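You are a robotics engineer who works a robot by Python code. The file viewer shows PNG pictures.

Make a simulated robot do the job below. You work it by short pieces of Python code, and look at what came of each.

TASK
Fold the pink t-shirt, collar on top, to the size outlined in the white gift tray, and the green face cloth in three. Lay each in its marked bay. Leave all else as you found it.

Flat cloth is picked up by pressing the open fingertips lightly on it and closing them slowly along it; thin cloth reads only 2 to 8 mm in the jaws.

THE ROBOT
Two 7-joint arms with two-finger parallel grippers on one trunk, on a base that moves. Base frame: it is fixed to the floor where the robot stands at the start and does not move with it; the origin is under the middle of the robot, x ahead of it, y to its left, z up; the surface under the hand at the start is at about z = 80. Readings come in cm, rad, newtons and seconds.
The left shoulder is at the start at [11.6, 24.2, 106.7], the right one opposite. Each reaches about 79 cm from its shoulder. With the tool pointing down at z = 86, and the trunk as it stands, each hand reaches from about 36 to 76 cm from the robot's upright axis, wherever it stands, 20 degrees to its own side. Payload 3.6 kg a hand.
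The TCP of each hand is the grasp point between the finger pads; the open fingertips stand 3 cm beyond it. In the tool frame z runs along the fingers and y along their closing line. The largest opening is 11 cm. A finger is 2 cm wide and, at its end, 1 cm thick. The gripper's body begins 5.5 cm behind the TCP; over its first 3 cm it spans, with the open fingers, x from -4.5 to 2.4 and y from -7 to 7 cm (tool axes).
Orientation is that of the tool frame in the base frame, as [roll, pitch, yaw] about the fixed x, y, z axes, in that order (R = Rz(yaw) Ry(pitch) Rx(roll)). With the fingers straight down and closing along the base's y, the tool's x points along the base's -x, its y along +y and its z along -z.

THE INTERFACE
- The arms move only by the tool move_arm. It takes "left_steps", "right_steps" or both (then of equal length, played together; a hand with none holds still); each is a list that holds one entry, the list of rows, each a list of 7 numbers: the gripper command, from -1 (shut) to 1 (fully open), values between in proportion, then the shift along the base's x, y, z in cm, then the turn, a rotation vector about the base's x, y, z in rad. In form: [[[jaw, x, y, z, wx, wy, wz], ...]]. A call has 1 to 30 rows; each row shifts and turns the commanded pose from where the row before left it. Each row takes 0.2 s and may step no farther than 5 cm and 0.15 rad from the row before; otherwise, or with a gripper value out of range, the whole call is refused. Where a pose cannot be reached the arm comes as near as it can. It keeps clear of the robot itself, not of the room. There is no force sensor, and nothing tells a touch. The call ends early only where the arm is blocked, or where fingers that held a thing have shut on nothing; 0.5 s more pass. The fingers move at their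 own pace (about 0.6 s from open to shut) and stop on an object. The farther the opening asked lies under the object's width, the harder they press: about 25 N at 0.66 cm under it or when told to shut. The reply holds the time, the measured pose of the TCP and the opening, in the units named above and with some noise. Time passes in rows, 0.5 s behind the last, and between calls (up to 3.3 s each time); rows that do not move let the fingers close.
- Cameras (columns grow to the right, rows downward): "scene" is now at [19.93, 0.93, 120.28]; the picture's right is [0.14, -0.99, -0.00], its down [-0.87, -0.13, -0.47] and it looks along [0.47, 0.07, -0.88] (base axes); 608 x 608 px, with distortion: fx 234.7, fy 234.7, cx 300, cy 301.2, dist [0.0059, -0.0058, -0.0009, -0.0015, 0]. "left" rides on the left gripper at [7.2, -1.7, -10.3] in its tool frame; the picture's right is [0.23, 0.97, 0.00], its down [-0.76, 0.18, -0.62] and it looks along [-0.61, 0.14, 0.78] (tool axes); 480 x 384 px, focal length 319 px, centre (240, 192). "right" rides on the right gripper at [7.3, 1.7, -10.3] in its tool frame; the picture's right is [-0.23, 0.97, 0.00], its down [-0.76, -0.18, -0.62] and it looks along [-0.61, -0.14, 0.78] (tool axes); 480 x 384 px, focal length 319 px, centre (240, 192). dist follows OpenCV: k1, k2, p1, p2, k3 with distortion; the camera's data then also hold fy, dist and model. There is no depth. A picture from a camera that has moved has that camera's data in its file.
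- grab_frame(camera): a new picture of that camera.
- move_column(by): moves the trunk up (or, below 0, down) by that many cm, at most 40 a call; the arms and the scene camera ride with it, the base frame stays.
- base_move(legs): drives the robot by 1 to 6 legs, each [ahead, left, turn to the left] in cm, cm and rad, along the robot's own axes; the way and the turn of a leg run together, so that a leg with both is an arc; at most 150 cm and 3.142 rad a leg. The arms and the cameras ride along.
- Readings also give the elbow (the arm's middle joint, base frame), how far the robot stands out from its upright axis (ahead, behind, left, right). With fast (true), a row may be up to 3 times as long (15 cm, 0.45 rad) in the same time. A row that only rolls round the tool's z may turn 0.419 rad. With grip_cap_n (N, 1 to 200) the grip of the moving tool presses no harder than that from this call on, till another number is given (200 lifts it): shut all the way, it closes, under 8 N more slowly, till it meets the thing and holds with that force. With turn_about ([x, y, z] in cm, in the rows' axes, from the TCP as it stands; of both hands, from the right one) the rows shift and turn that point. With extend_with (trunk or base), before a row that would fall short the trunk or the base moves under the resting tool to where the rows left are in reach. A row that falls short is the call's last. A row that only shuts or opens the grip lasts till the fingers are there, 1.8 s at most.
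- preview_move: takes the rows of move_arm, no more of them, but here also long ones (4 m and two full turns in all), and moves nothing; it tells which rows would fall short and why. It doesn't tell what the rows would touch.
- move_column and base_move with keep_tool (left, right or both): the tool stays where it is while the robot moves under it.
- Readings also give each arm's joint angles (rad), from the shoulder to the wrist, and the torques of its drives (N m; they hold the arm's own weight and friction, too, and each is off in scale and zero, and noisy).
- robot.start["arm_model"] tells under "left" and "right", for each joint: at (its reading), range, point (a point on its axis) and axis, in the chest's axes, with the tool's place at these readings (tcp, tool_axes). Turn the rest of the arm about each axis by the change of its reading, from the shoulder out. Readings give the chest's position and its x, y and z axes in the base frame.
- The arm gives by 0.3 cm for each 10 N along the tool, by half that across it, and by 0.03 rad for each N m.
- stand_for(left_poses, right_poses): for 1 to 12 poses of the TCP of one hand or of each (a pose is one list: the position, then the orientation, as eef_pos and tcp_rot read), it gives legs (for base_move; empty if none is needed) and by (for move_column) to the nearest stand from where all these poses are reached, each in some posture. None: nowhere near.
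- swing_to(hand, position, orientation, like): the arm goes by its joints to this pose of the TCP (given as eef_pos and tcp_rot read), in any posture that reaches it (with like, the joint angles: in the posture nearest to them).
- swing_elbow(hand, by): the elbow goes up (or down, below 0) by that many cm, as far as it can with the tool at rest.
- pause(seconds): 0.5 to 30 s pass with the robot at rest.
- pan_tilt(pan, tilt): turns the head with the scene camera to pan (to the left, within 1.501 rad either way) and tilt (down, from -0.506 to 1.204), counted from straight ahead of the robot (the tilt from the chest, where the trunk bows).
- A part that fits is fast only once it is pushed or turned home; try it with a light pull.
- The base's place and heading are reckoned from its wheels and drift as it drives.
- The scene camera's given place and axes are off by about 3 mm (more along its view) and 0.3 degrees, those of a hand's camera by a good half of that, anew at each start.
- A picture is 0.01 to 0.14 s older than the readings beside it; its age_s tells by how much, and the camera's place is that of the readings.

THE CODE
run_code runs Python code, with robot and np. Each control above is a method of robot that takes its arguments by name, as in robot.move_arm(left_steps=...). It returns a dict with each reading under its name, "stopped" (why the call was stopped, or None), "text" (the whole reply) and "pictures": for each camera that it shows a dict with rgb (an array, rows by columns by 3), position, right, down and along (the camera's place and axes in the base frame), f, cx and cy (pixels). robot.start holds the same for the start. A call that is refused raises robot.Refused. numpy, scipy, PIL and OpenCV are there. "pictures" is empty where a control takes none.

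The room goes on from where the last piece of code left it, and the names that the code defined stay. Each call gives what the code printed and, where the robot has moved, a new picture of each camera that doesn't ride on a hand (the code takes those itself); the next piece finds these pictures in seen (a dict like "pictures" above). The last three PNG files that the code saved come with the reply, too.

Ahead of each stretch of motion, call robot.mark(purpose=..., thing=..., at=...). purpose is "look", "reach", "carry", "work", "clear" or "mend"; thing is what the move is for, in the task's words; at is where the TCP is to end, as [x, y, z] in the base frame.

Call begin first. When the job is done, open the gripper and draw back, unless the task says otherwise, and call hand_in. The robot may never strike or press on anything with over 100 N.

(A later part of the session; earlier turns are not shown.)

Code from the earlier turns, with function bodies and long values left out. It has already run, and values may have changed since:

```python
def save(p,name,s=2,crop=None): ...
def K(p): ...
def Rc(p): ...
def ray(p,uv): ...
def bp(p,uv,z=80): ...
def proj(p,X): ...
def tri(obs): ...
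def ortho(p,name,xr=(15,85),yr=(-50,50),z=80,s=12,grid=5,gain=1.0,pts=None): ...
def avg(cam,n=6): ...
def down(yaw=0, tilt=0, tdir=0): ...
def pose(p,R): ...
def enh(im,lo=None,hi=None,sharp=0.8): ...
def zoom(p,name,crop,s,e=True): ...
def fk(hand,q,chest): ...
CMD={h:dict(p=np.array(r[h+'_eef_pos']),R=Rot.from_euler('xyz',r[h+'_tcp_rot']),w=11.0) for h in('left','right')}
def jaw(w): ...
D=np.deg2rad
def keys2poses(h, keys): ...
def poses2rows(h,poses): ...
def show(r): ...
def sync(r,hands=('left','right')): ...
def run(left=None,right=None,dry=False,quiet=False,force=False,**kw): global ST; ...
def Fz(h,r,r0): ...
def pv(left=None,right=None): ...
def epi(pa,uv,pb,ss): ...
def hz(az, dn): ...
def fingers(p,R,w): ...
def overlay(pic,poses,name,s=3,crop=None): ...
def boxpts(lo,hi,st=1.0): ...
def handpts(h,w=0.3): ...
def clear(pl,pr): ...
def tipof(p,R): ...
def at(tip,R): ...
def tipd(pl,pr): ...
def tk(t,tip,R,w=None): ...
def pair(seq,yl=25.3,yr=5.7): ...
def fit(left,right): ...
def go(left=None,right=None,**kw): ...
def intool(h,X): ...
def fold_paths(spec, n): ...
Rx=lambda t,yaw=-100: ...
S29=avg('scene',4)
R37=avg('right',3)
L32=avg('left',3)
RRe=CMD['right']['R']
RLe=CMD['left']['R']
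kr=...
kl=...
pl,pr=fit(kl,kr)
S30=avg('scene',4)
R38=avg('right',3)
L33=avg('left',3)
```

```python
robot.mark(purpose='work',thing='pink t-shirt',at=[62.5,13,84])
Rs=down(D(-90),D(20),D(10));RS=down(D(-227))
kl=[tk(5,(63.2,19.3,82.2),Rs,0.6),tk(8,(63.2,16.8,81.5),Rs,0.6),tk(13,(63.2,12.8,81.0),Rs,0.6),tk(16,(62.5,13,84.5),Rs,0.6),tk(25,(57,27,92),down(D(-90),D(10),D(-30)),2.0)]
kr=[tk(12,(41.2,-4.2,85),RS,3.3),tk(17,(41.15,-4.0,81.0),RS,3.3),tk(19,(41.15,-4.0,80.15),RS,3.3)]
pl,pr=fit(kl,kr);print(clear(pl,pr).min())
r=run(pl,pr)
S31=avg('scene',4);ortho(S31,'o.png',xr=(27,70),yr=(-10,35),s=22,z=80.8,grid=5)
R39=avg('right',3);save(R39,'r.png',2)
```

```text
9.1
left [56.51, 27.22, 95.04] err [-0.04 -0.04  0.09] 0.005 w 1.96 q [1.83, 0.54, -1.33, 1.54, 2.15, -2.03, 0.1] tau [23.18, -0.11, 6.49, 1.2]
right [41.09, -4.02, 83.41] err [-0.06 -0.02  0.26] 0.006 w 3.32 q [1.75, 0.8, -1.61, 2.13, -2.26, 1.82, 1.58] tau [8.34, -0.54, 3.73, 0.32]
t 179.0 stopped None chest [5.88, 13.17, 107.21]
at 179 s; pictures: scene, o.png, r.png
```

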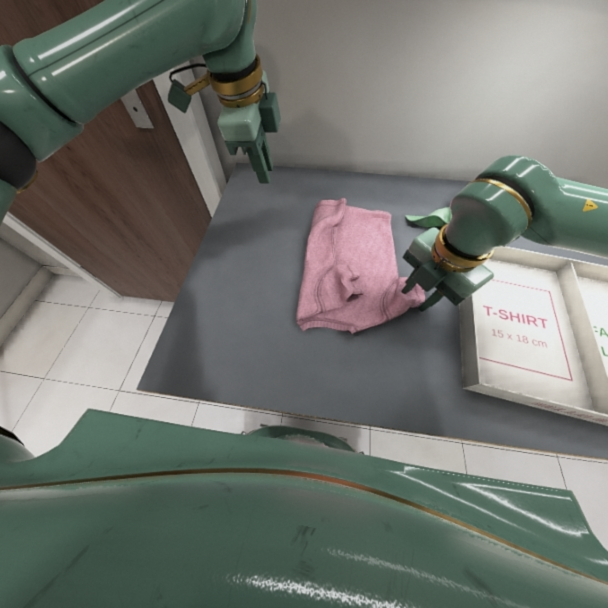

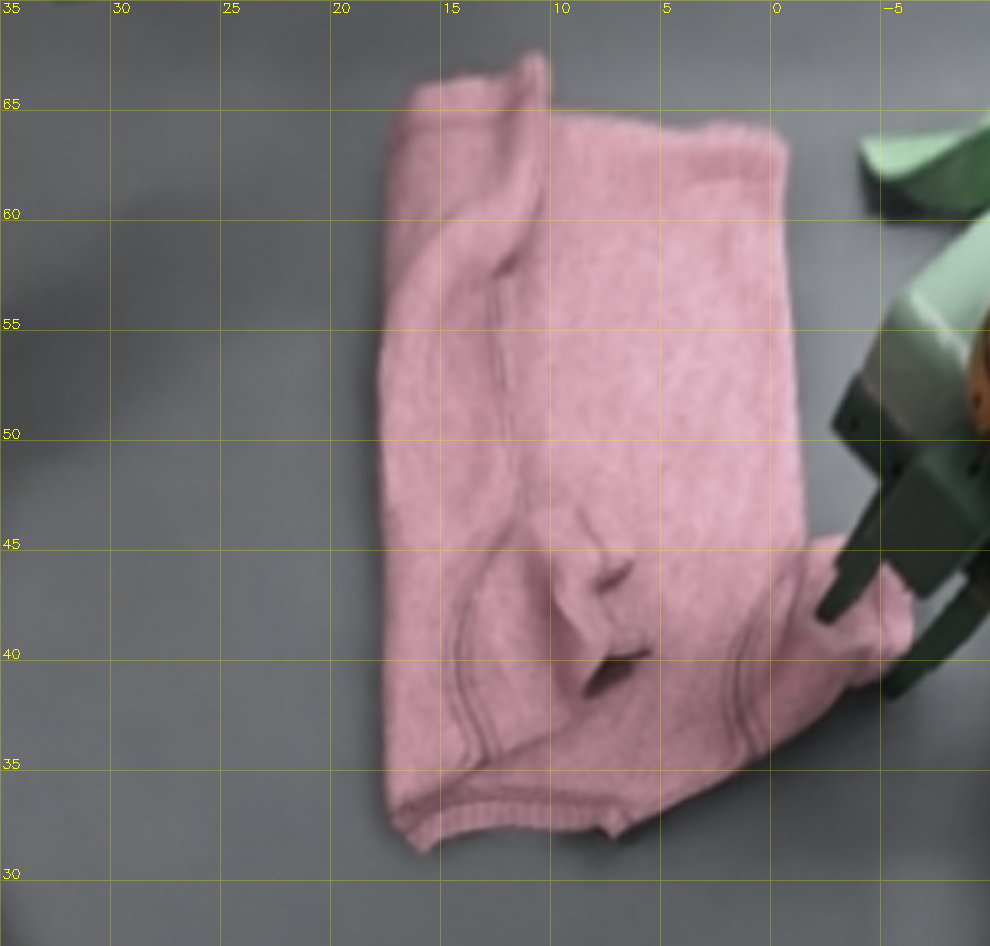

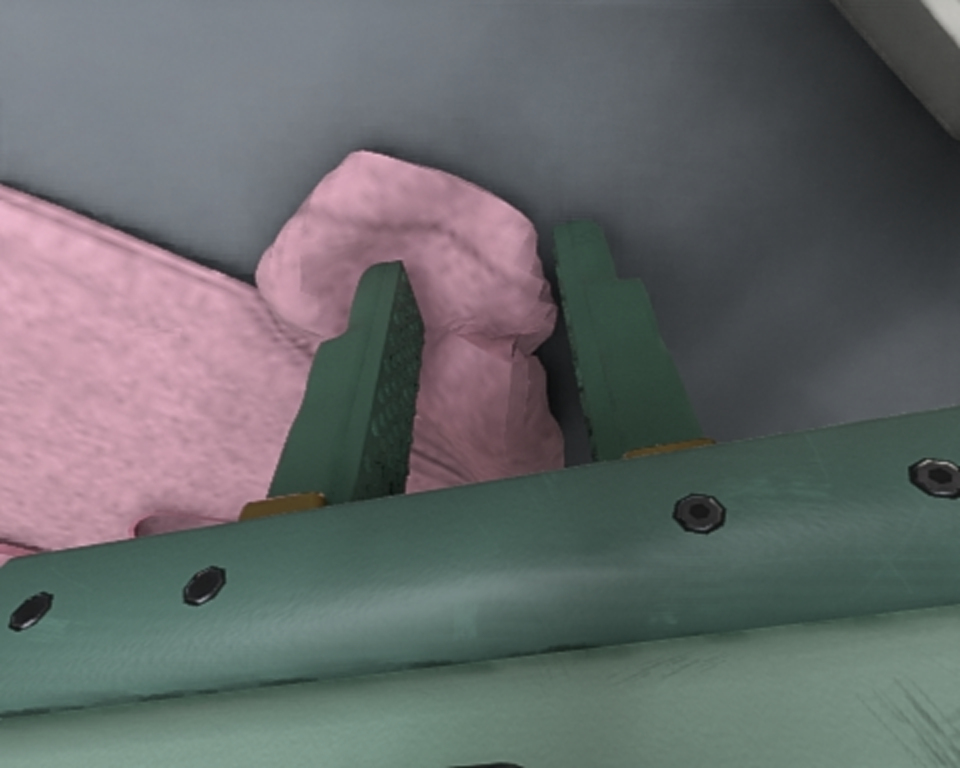

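```python
r=go(None,[(6,None,None,0.0)])
R40=avg('right',3);save(R40,'r0.png',1.5)
if r['right_grip_width']>0.1:
    robot.mark(purpose='work',thing='pink t-shirt',at=[39.8,-6.6,85])
    r=go(None,[tk(3,(40.9,-4.5,81.8),RS),tk(8,(39.8,-6.4,82.5),down(D(-238)))])
S32=avg('scene',4);ortho(S32,'o.png',xr=(27,70),yr=(-12,33),s=22,z=80.8,grid=5)
R41=avg('right',3);save(R41,'r.png',2)
```

```text
left [56.55, 27.18, 95.0] err [ 0.   -0.08  0.05] 0.006 w 1.96 q [1.83, 0.53, -1.33, 1.54, 2.15, -2.03, 0.1] tau [22.56, 0.35, 6.53, 0.91]
right [41.11, -4.06, 83.33] err [-0.04 -0.06  0.18] 0.003 w 0.32 q [1.75, 0.8, -1.62, 2.13, -2.26, 1.83, 1.58] tau [8.61, 0.69, 4.17, 0.62]
t 181.6 stopped None chest [5.92, 13.16, 107.2]
left [56.54, 27.18, 95.0] err [-0.01 -0.08  0.05] 0.006 w 1.96 q [1.83, 0.53, -1.33, 1.54, 2.15, -2.03, 0.1] tau [22.49, 0.55, 6.41, 1.19]
right [39.77, -6.45, 85.66] err [-0.03 -0.05  0.16] 0.004 w 0.32 q [1.78, 0.89, -1.57, 2.2, -2.24, 1.9, 1.72] tau [8.83, 0.95, 4.21, 0.07]
t 183.7 stopped None chest [5.91, 13.16, 107.2]
at 184 s; pictures: scene, r0.png, o.png, r.png
```

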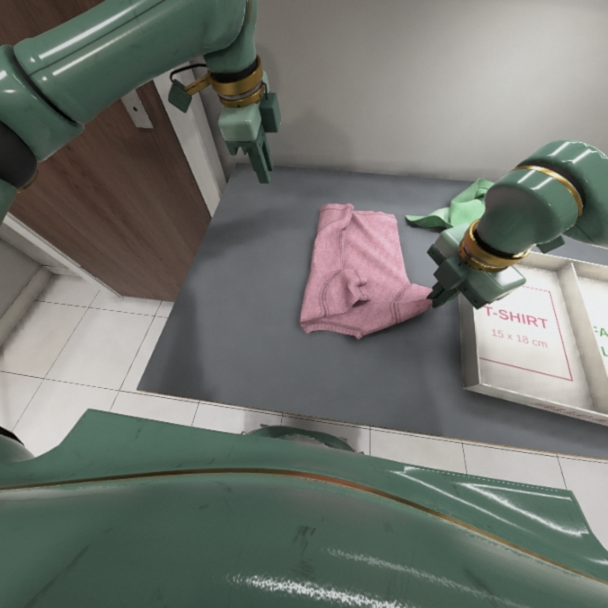

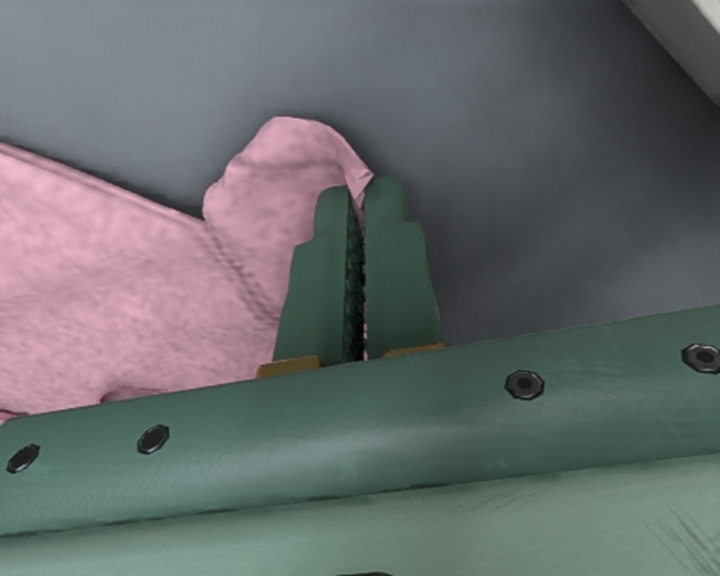

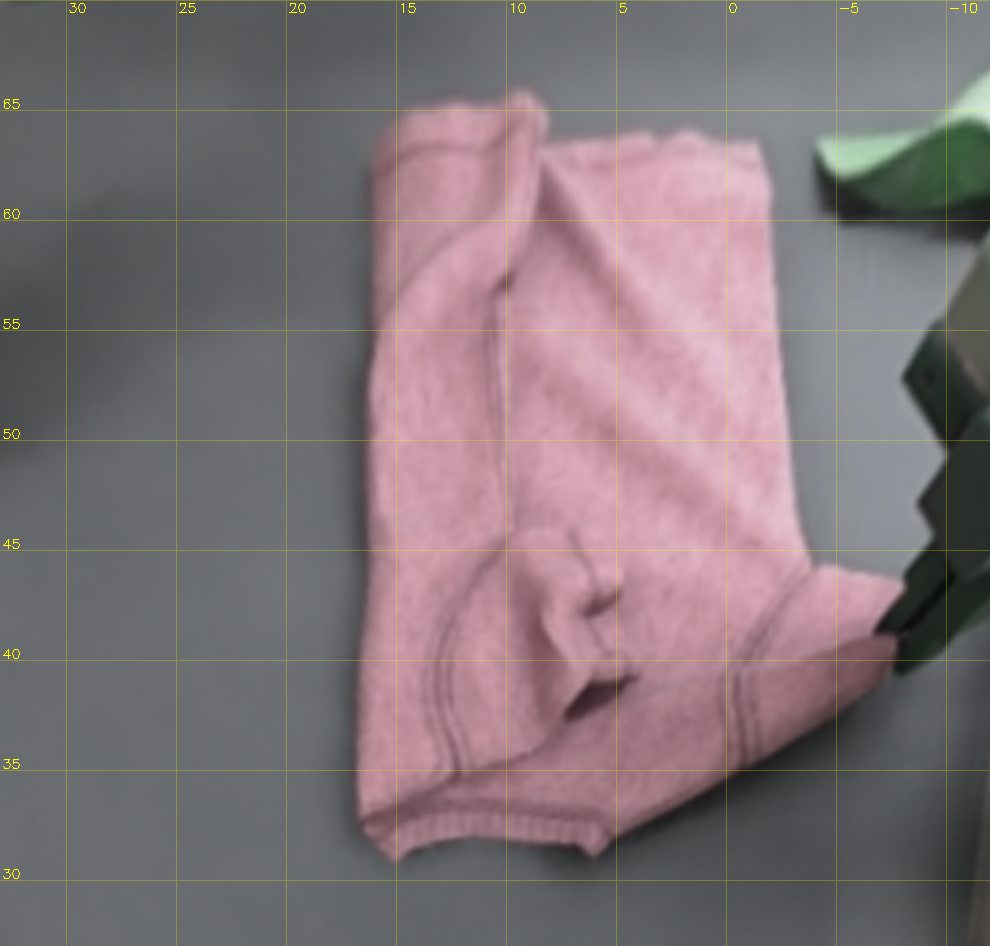

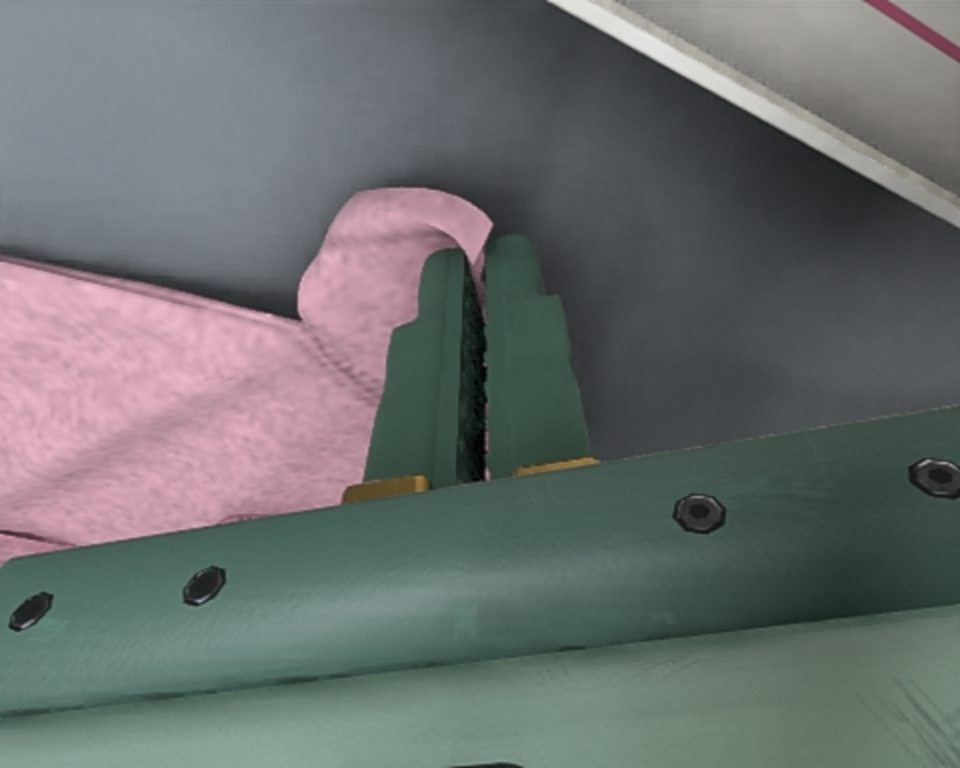

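```python
robot.mark(purpose='work',thing='pink t-shirt',at=[39.8,8,85.7])
kr=[tk(7,(39.8,-0.5,86),down(D(-185),D(20),D(0))),tk(12,(39.6,4.6,84.4),down(D(-145),D(14),D(-40))),tk(16,(39.6,7.4,82.9),down(D(-125),D(12),D(-70)))]
r=go(None,kr)
S33=avg('scene',4);ortho(S33,'o.png',xr=(27,70),yr=(-12,33),s=22,z=80.8,grid=5)
R42=avg('right',3);save(R42,'r.png',2)
```

```text
left [56.55, 27.18, 95.0] err [ 0.   -0.08  0.05] 0.006 w 1.96 q [1.83, 0.53, -1.33, 1.54, 2.15, -2.03, 0.1] tau [22.13, 0.47, 6.39, 1.12]
right [39.31, 7.95, 85.89] err [-0.08 -0.04  0.06] 0.003 w 0.32 q [2.08, 0.25, -1.87, 1.98, -2.05, 1.76, 0.19] tau [9.64, 0.3, 4.61, -0.93]
t 187.8 stopped None chest [5.93, 13.16, 107.18]
at 188 s; pictures: scene, o.png, r.png
```

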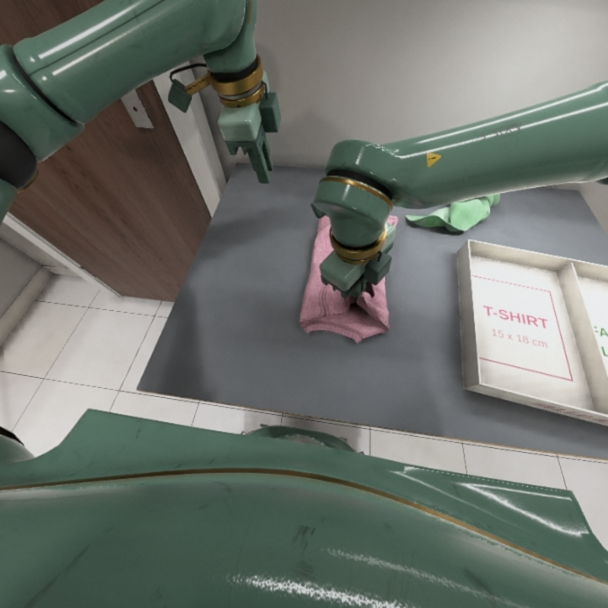

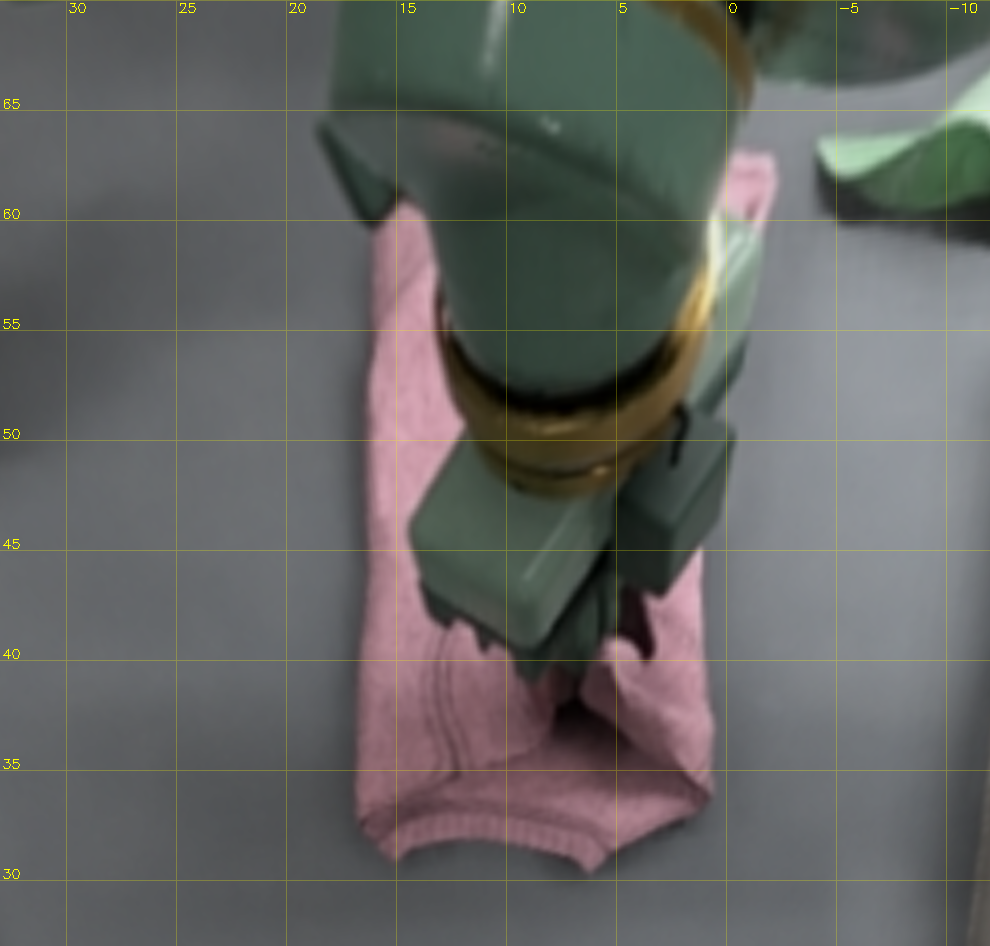

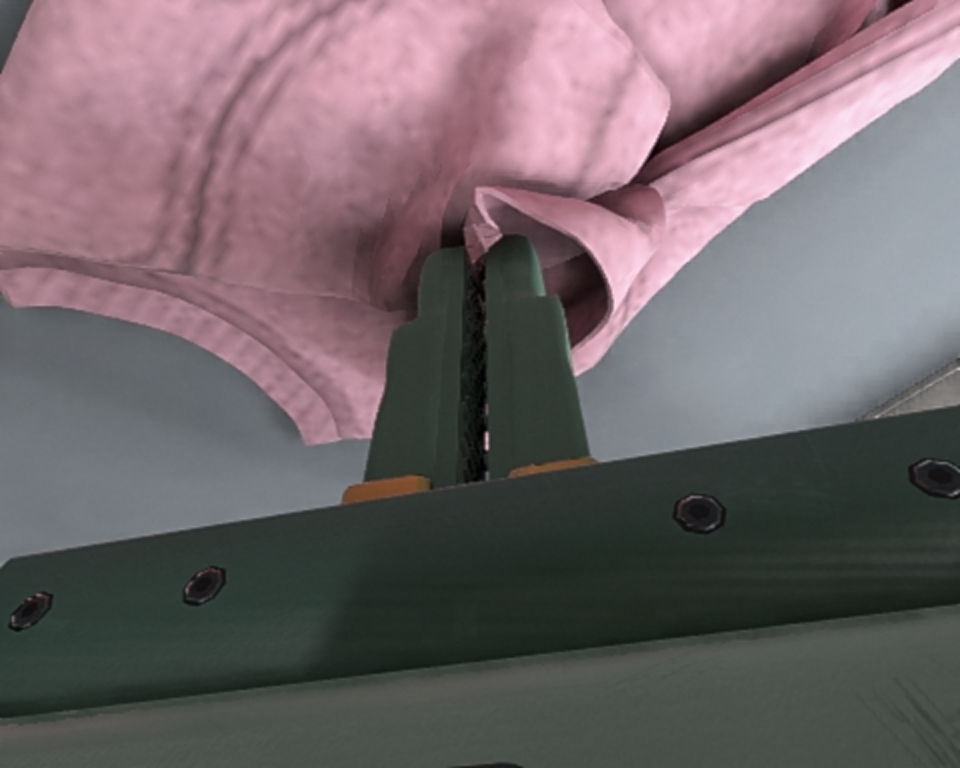

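```python
RRe=down(D(-120),D(12),D(-70))
r=go(None,[tk(5,(39.7,10.1,82.4),RRe,0.0)])
S34=avg('scene',3);ortho(S34,'o0.png',xr=(27,50),yr=(-5,22),s=22,z=80.8,grid=5)
R43=avg('right',3);save(R43,'r0.png',1.5)
```

```text
left [56.55, 27.18, 94.99] err [ 0.   -0.08  0.04] 0.006 w 1.96 q [1.83, 0.53, -1.33, 1.54, 2.15, -2.03, 0.1] tau [22.19, 0.14, 6.24, 1.25]
right [39.39, 10.68, 85.42] err [-0.1  -0.01  0.09] 0.005 w 0.32 q [2.07, 0.16, -1.87, 1.91, -2.04, 1.75, 0.12] tau [9.66, 0.74, 4.58, -1.0]
t 189.1 stopped None chest [5.93, 13.16, 107.17]
at 189 s; pictures: scene, o0.png, r0.png
```

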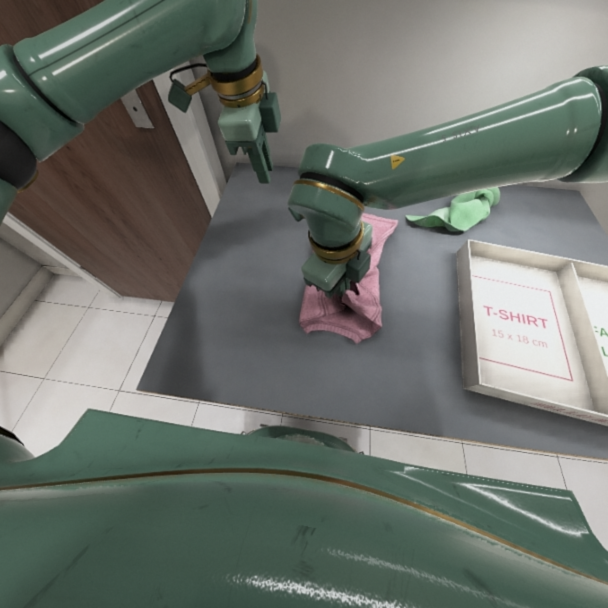

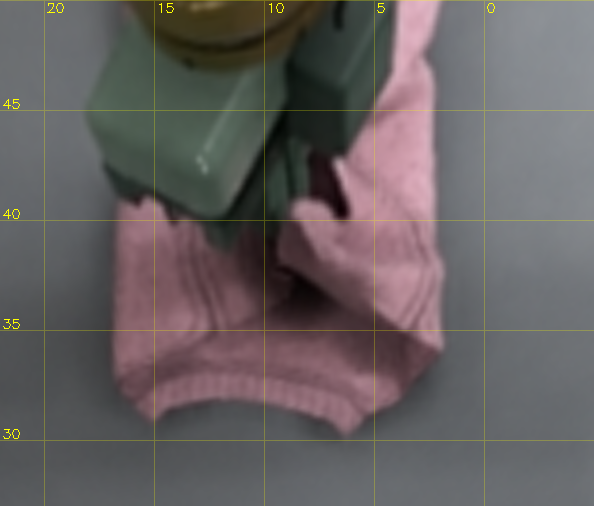

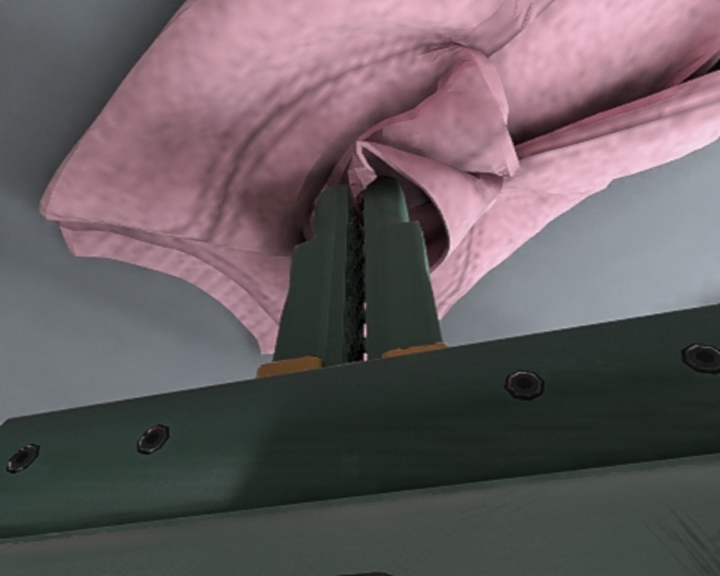

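```python
robot.mark(purpose='reach',thing='pink t-shirt',at=[60,-2,89])
RR=down(D(-90),D(25),D(90))
kr=[tk(2,(39.7,10.1,82.5),RRe,1.8),tk(6,(39.7,11.0,86.5),RRe,2.2),tk(10,(45,7,89),down(D(-108),D(5),D(90)),3.0),tk(18,(59.5,-0.8,86),RR,3.0)]
r=go(None,kr)
S35=avg('scene',6);ortho(S35,'o.png',xr=(27,70),yr=(-12,33),s=22,z=80.8,grid=5)
R44=avg('right',3);save(R44,'r.png',2);zoom(S35,'s.png',(290,240,400,350),8)
```

```text
left [56.56, 27.16, 95.0] err [ 0.01 -0.1   0.05] 0.006 w 1.96 q [1.83, 0.53, -1.33, 1.54, 2.15, -2.03, 0.1] tau [22.82, 0.24, 6.28, 0.78]
right [59.45, -2.13, 88.81] err [-0.05 -0.06  0.09] 0.002 w 3.12 q [1.88, 0.6, -1.66, 1.28, -1.6, 1.48, -1.38] tau [12.56, 0.29, 5.0, -0.16]
t 193.7 stopped None chest [5.95, 13.16, 107.16]
at 194 s; pictures: scene, o.png, r.png, s.png
```

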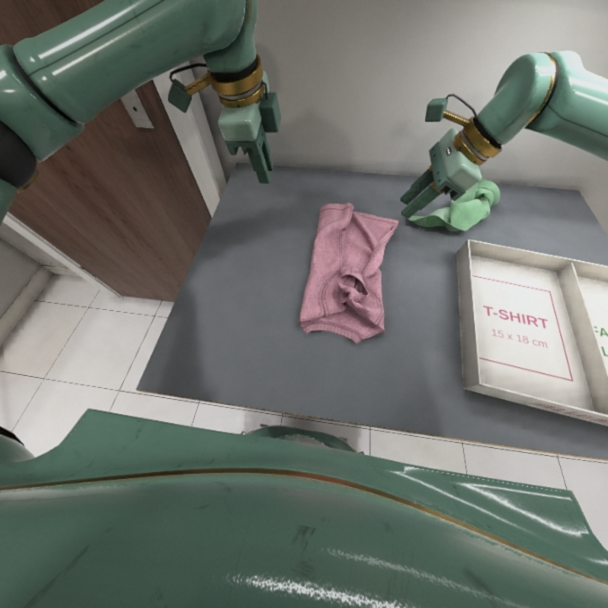

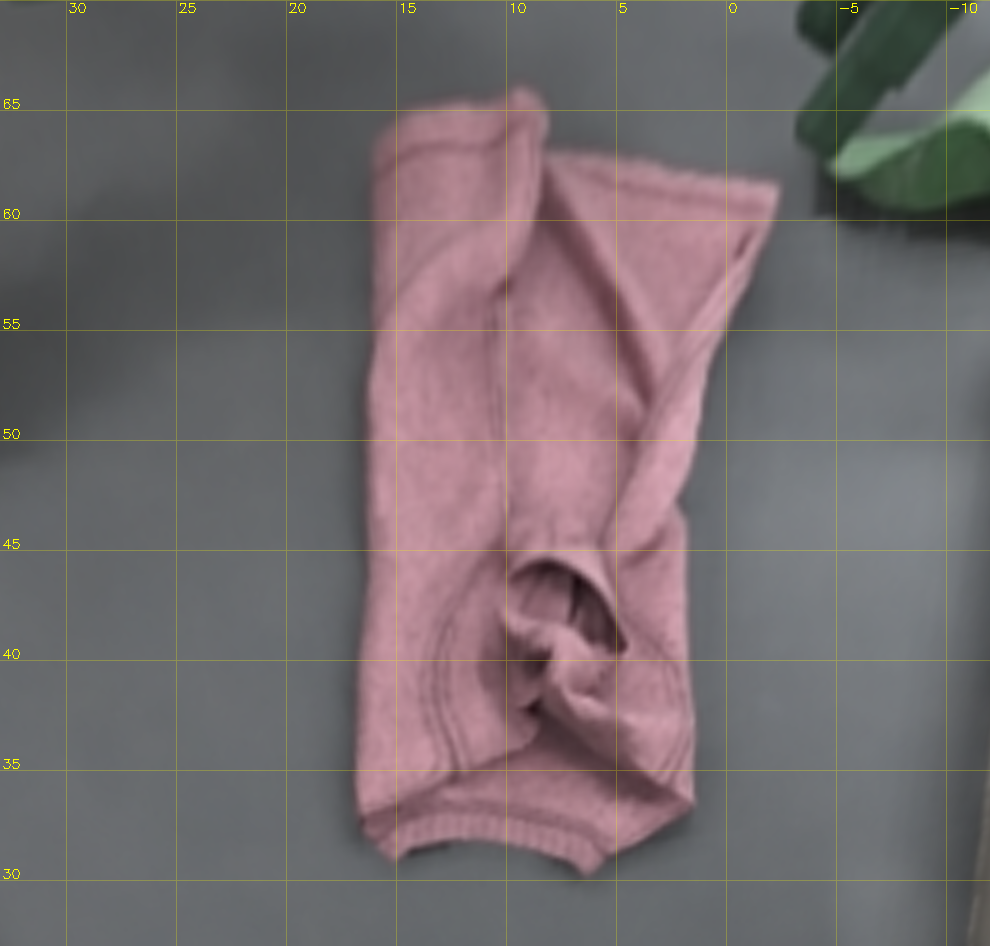

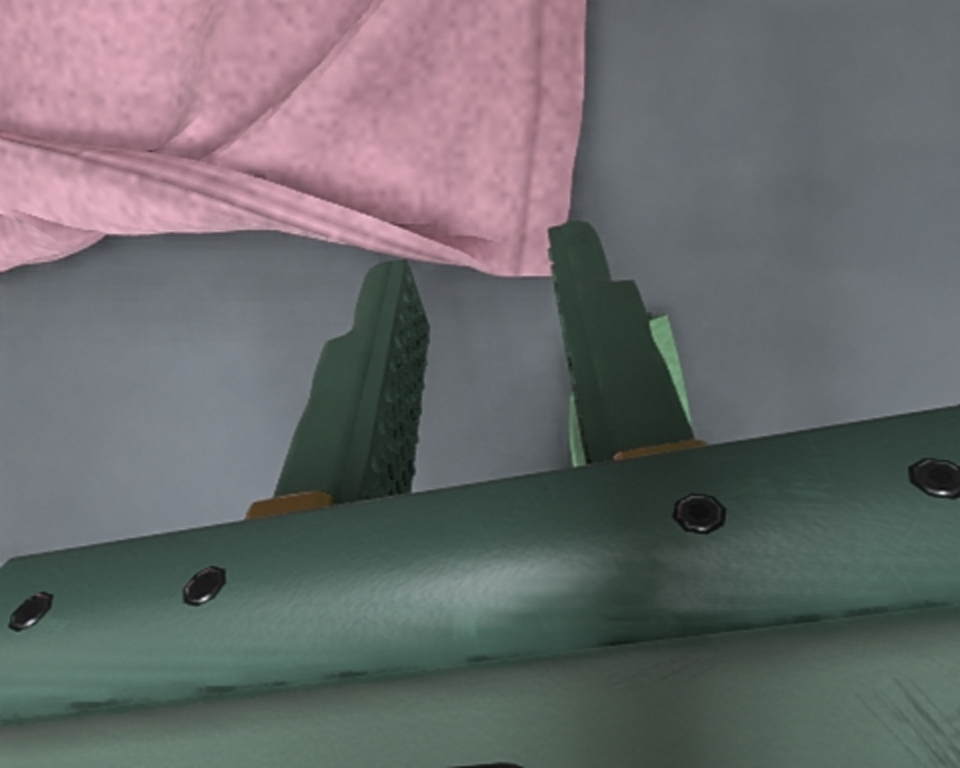

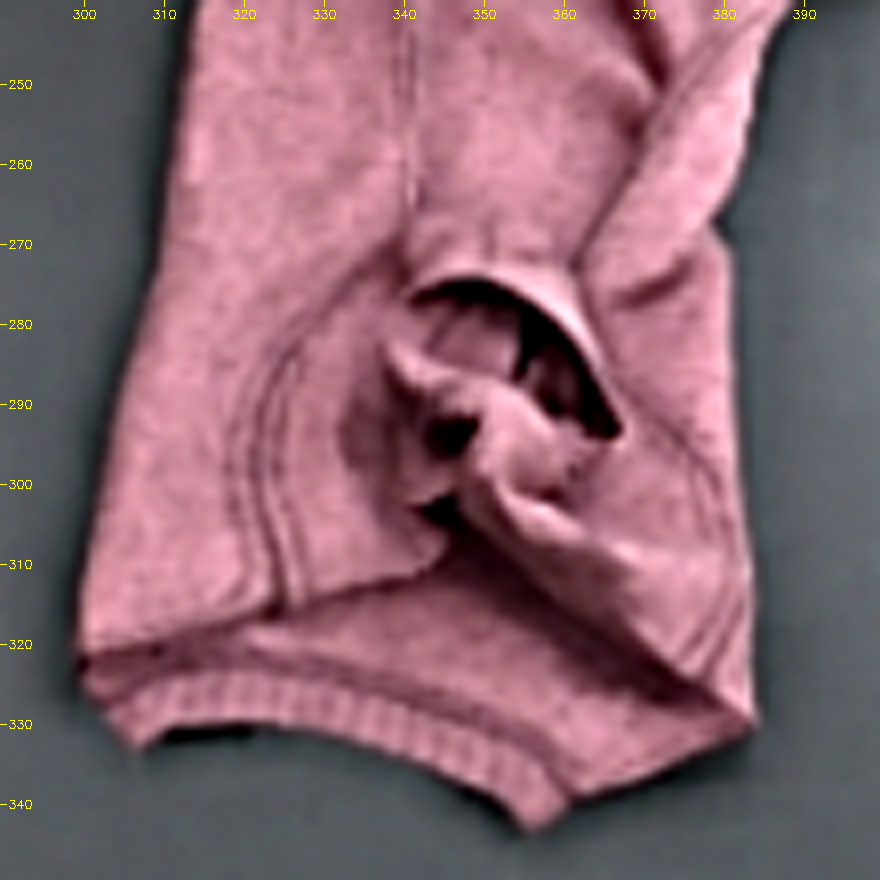

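```python
ortho(R44,'o.png',xr=(50,66),yr=(-7,9),s=45,z=80.6,grid=1)
```

```text
at 194 s; pictures: o.png
```

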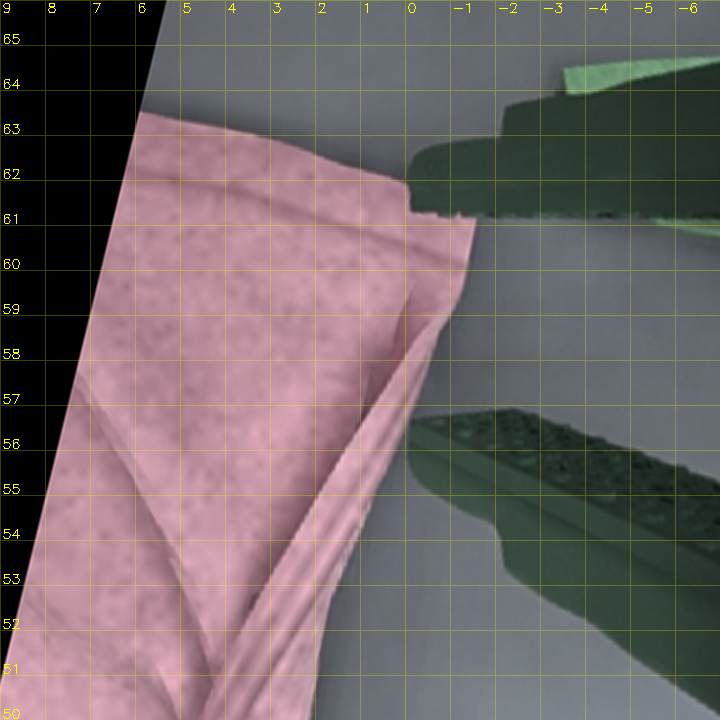

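```python
RH=down(D(-20))
robot.mark(purpose='reach',thing='pink t-shirt',at=[58.8,0,83.2])
r=go(None,[tk(9,(58.8,-0.1,82.5),down(D(-26),D(2),D(90)),3.0),tk(12,(58.8,0.0,80.6),RH,3.0),tk(13,(58.8,0.0,80.15),RH,3.0)])
R45=avg('right',3);save(R45,'r0.png',1.5)
r=go(None,[(6,None,None,0.0)])
R46=avg('right',3);save(R46,'r.png',1.5)
```

```text
left [56.55, 27.19, 95.01] err [ 0.   -0.07  0.06] 0.006 w 1.96 q [1.83, 0.53, -1.33, 1.54, 2.15, -2.03, 0.1] tau [22.23, 0.66, 6.46, 0.78]
right [58.71, 0.01, 83.35] err [-0.09  0.01  0.2 ] 0.003 w 3.12 q [1.96, 0.35, -1.92, 1.24, -1.82, 1.56, -2.41] tau [12.52, 0.64, 4.15, -0.9]
t 197.0 stopped None chest [5.94, 13.18, 107.17]
left [56.54, 27.18, 95.01] err [-0.01 -0.08  0.06] 0.006 w 1.96 q [1.83, 0.53, -1.33, 1.54, 2.15, -2.03, 0.1] tau [22.59, 0.28, 6.39, 0.98]
right [58.73, 0.01, 83.32] err [-0.07  0.01  0.17] 0.003 w 0.24 q [1.96, 0.35, -1.92, 1.24, -1.82, 1.56, -2.41] tau [12.4, -0.7, 3.89, -1.31]
t 199.4 stopped None chest [5.92, 13.18, 107.17]
at 199 s; pictures: scene, r0.png, r.png
```

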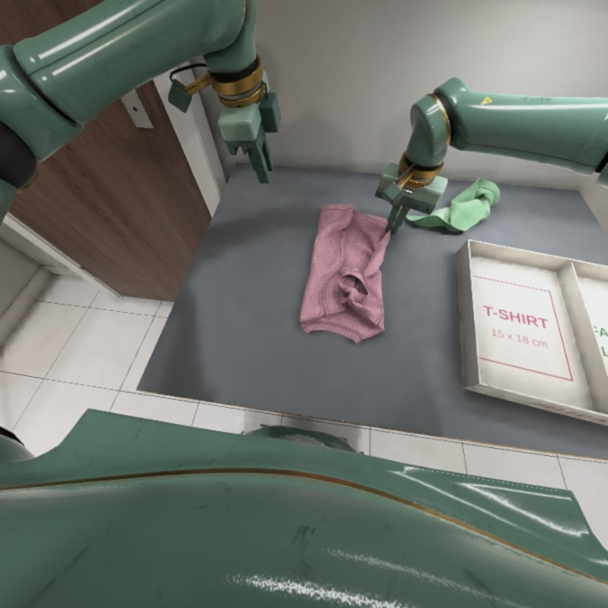

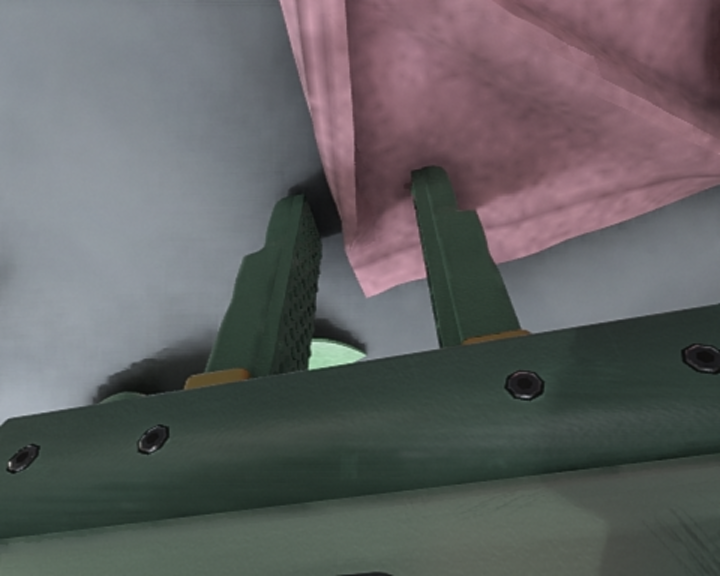

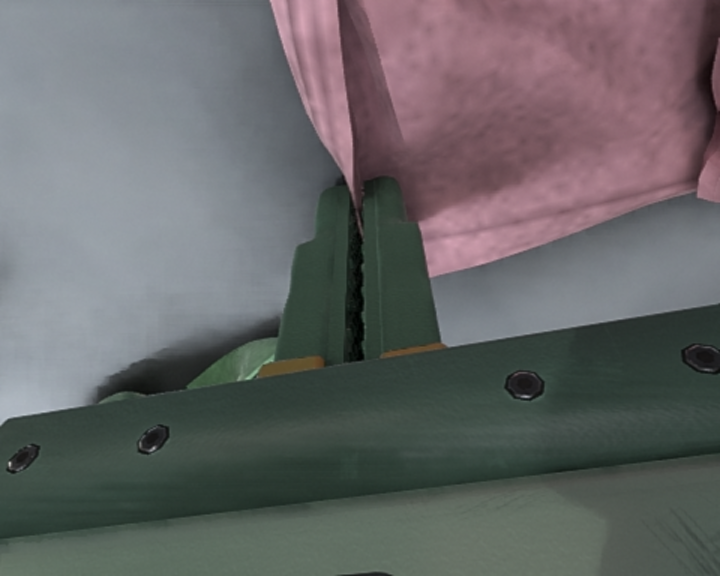

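```python
robot.mark(purpose='work',thing='pink t-shirt',at=[60.2,5,84.2])
r=go(None,[tk(4,(60.0,0.3,81.5),down(D(-10))),tk(8,(60.3,2.2,82.0),down(D(-4),D(16),D(-75))),tk(12,(60.3,3.8,81.6),down(D(0),D(30),D(-75)))])
S36=avg('scene',4);ortho(S36,'o.png',xr=(27,70),yr=(-12,33),s=22,z=80.8,grid=5)
R47=avg('right',3);save(R47,'r.png',2)
```

```text
left [56.55, 27.17, 95.01] err [ 0.   -0.09  0.06] 0.006 w 1.96 q [1.83, 0.53, -1.33, 1.54, 2.15, -2.03, 0.1] tau [22.45, 0.57, 6.4, 0.97]
right [59.87, 5.18, 84.34] err [-0.04 -0.07  0.14] 0.007 w 0.24 q [2.03, -0.11, -2.22, 0.96, -1.97, 1.81, -2.72] tau [13.23, 2.06, 2.77, -2.48]
t 202.3 stopped None chest [5.94, 13.18, 107.17]
at 202 s; pictures: scene, o.png, r.png
```

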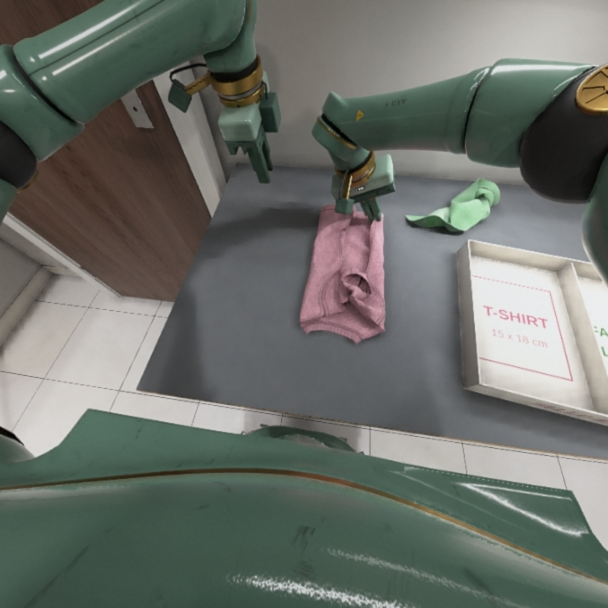

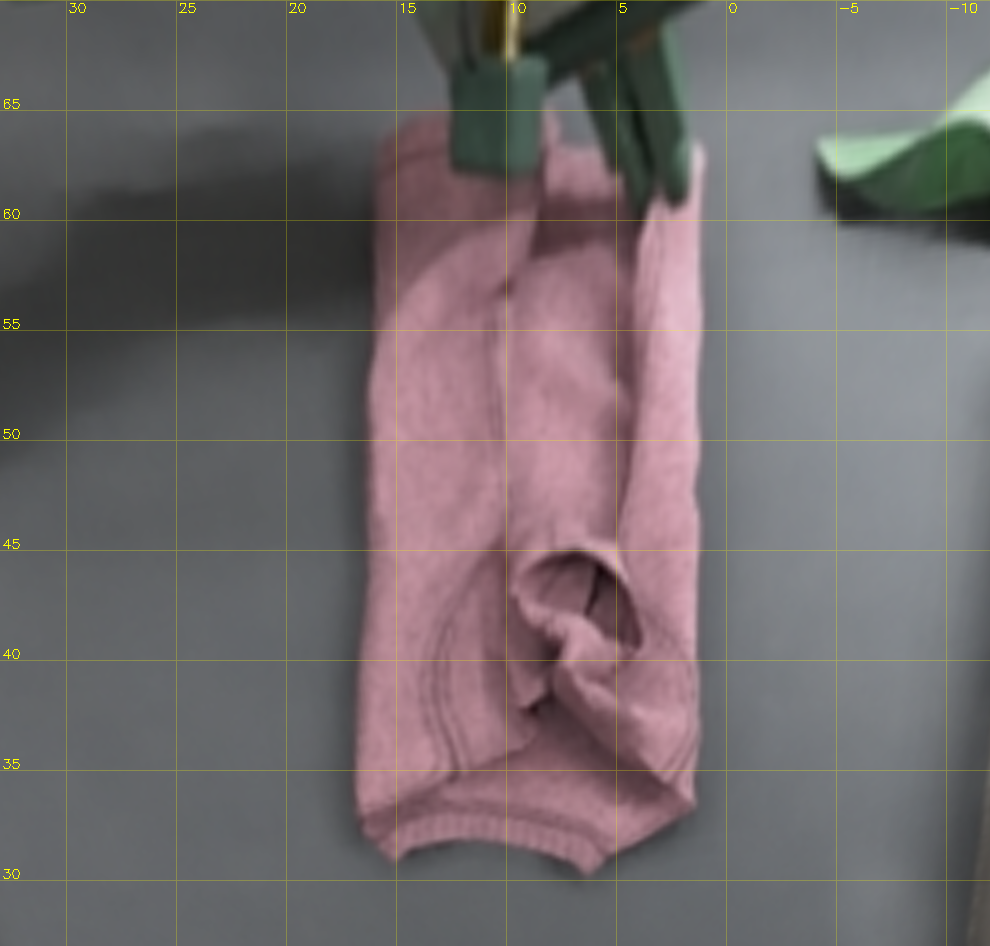

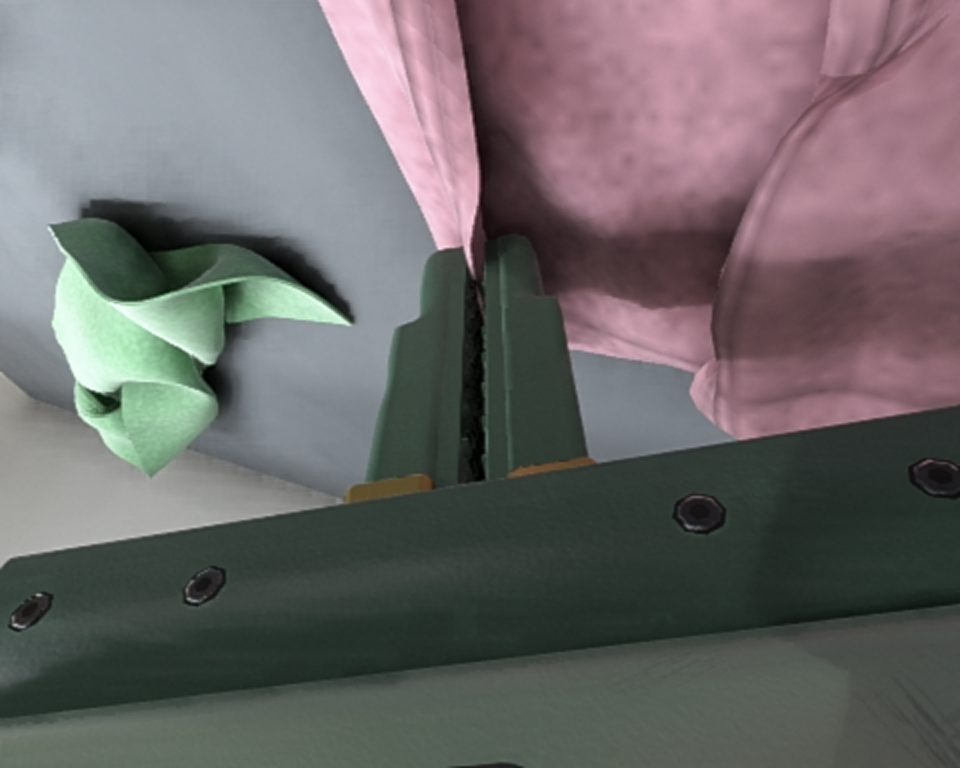

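```python
Re=down(D(0),D(30),D(-70));Rv=down(D(-5),D(8),D(-45))
kr=[tk(4,(60.3,5.3,81.5),Re,0.0),tk(6,(60.3,5.7,81.6),down(D(0),D(20),D(-65)),1.6),tk(10,(60.3,7.4,81.5),Rv,2.0),tk(13,(60,7.6,84.5),Rv,2.0),tk(22,(52,-5,92),down(D(-20),D(10),D(60)),2.4)]
r=go(None,kr)
S37=avg('scene',6);ortho(S37,'o.png',xr=(27,70),yr=(-12,33),s=22,z=80.8,grid=5)
```

```text
left [56.56, 27.19, 94.99] err [ 0.01 -0.07  0.04] 0.006 w 1.96 q [1.83, 0.53, -1.33, 1.54, 2.15, -2.03, 0.1] tau [23.28, -0.37, 6.16, 1.16]
right [51.7, -5.51, 95.08] err [-0.04 -0.06  0.13] 0.004 w 2.2 q [2.21, 0.75, -1.84, 1.76, -1.78, 1.6, -2.31] tau [10.66, -1.92, 4.66, -1.4]
t 207.1 stopped None chest [5.95, 13.18, 107.16]
at 207 s; pictures: scene, o.png
```

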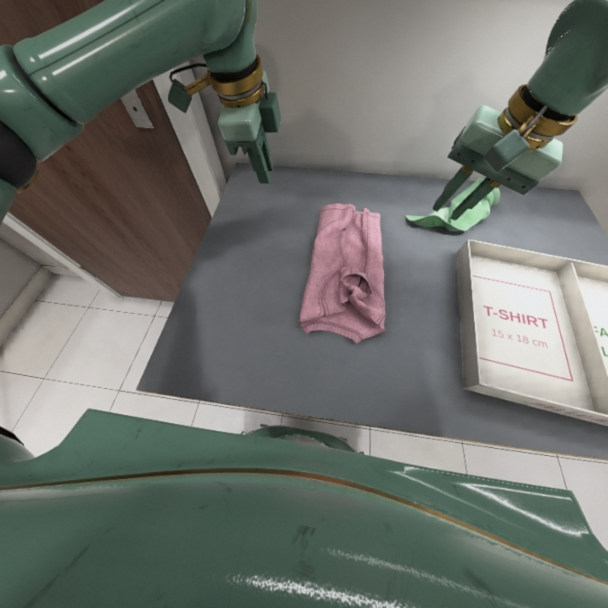

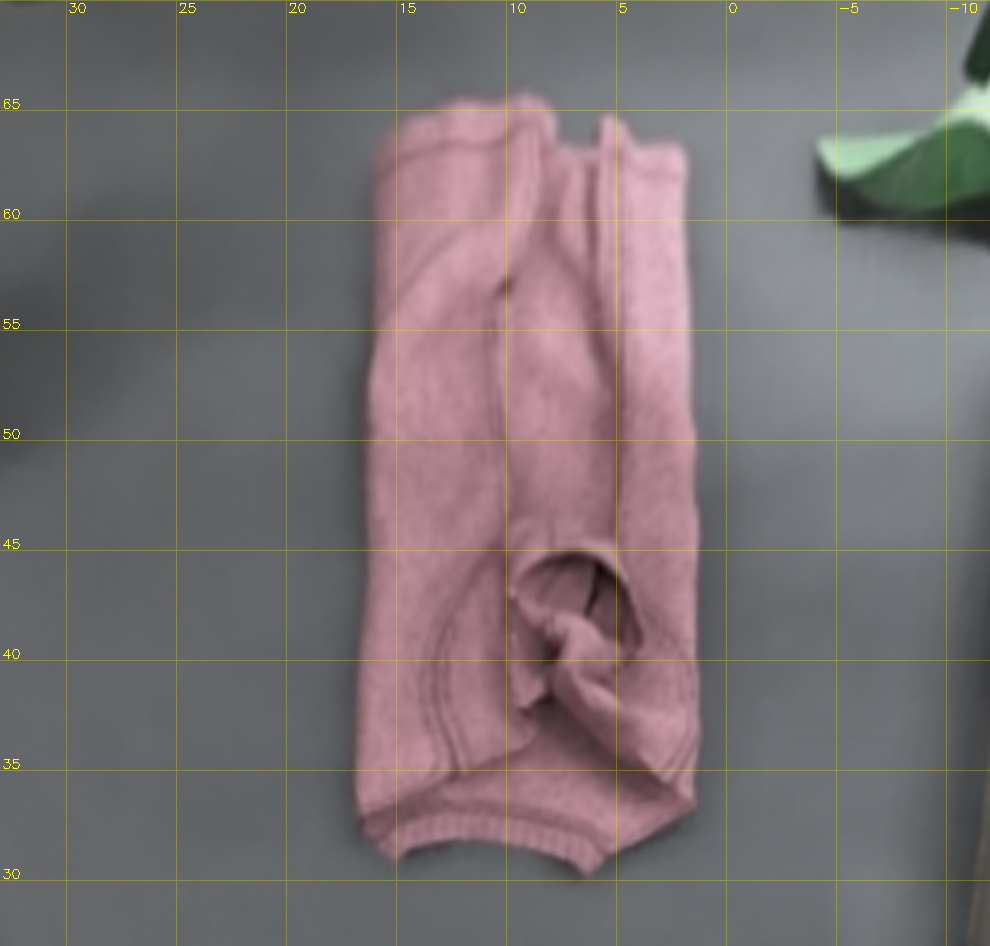

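```python
robot.mark(purpose='reach',thing='pink t-shirt',at=[41,9,92])
r=go([tk(12,(41.5,10.5,89.5),down(D(-90),D(5),D(-90)),3.2)],None)
S38=avg('scene',6);L34=avg('left',4);save(L34,'l.png',2.5);zoom(S37,'s.png',(310,255,390,335),11)
```

```text
left [41.51, 10.67, 92.58] err [ 0.01 -0.09  0.09] 0.005 w 3.16 q [1.92, 0.21, -1.49, 1.79, 2.26, -1.9, 0.62] tau [20.48, 0.19, 6.63, 0.42]
right [51.71, -5.54, 95.03] err [-0.03 -0.09  0.08] 0.001 w 2.2 q [2.21, 0.75, -1.84, 1.75, -1.77, 1.6, -2.31] tau [10.41, -1.73, 4.96, -1.32]
t 209.7 stopped None chest [5.94, 13.16, 107.17]
at 210 s; pictures: scene, l.png, s.png
```

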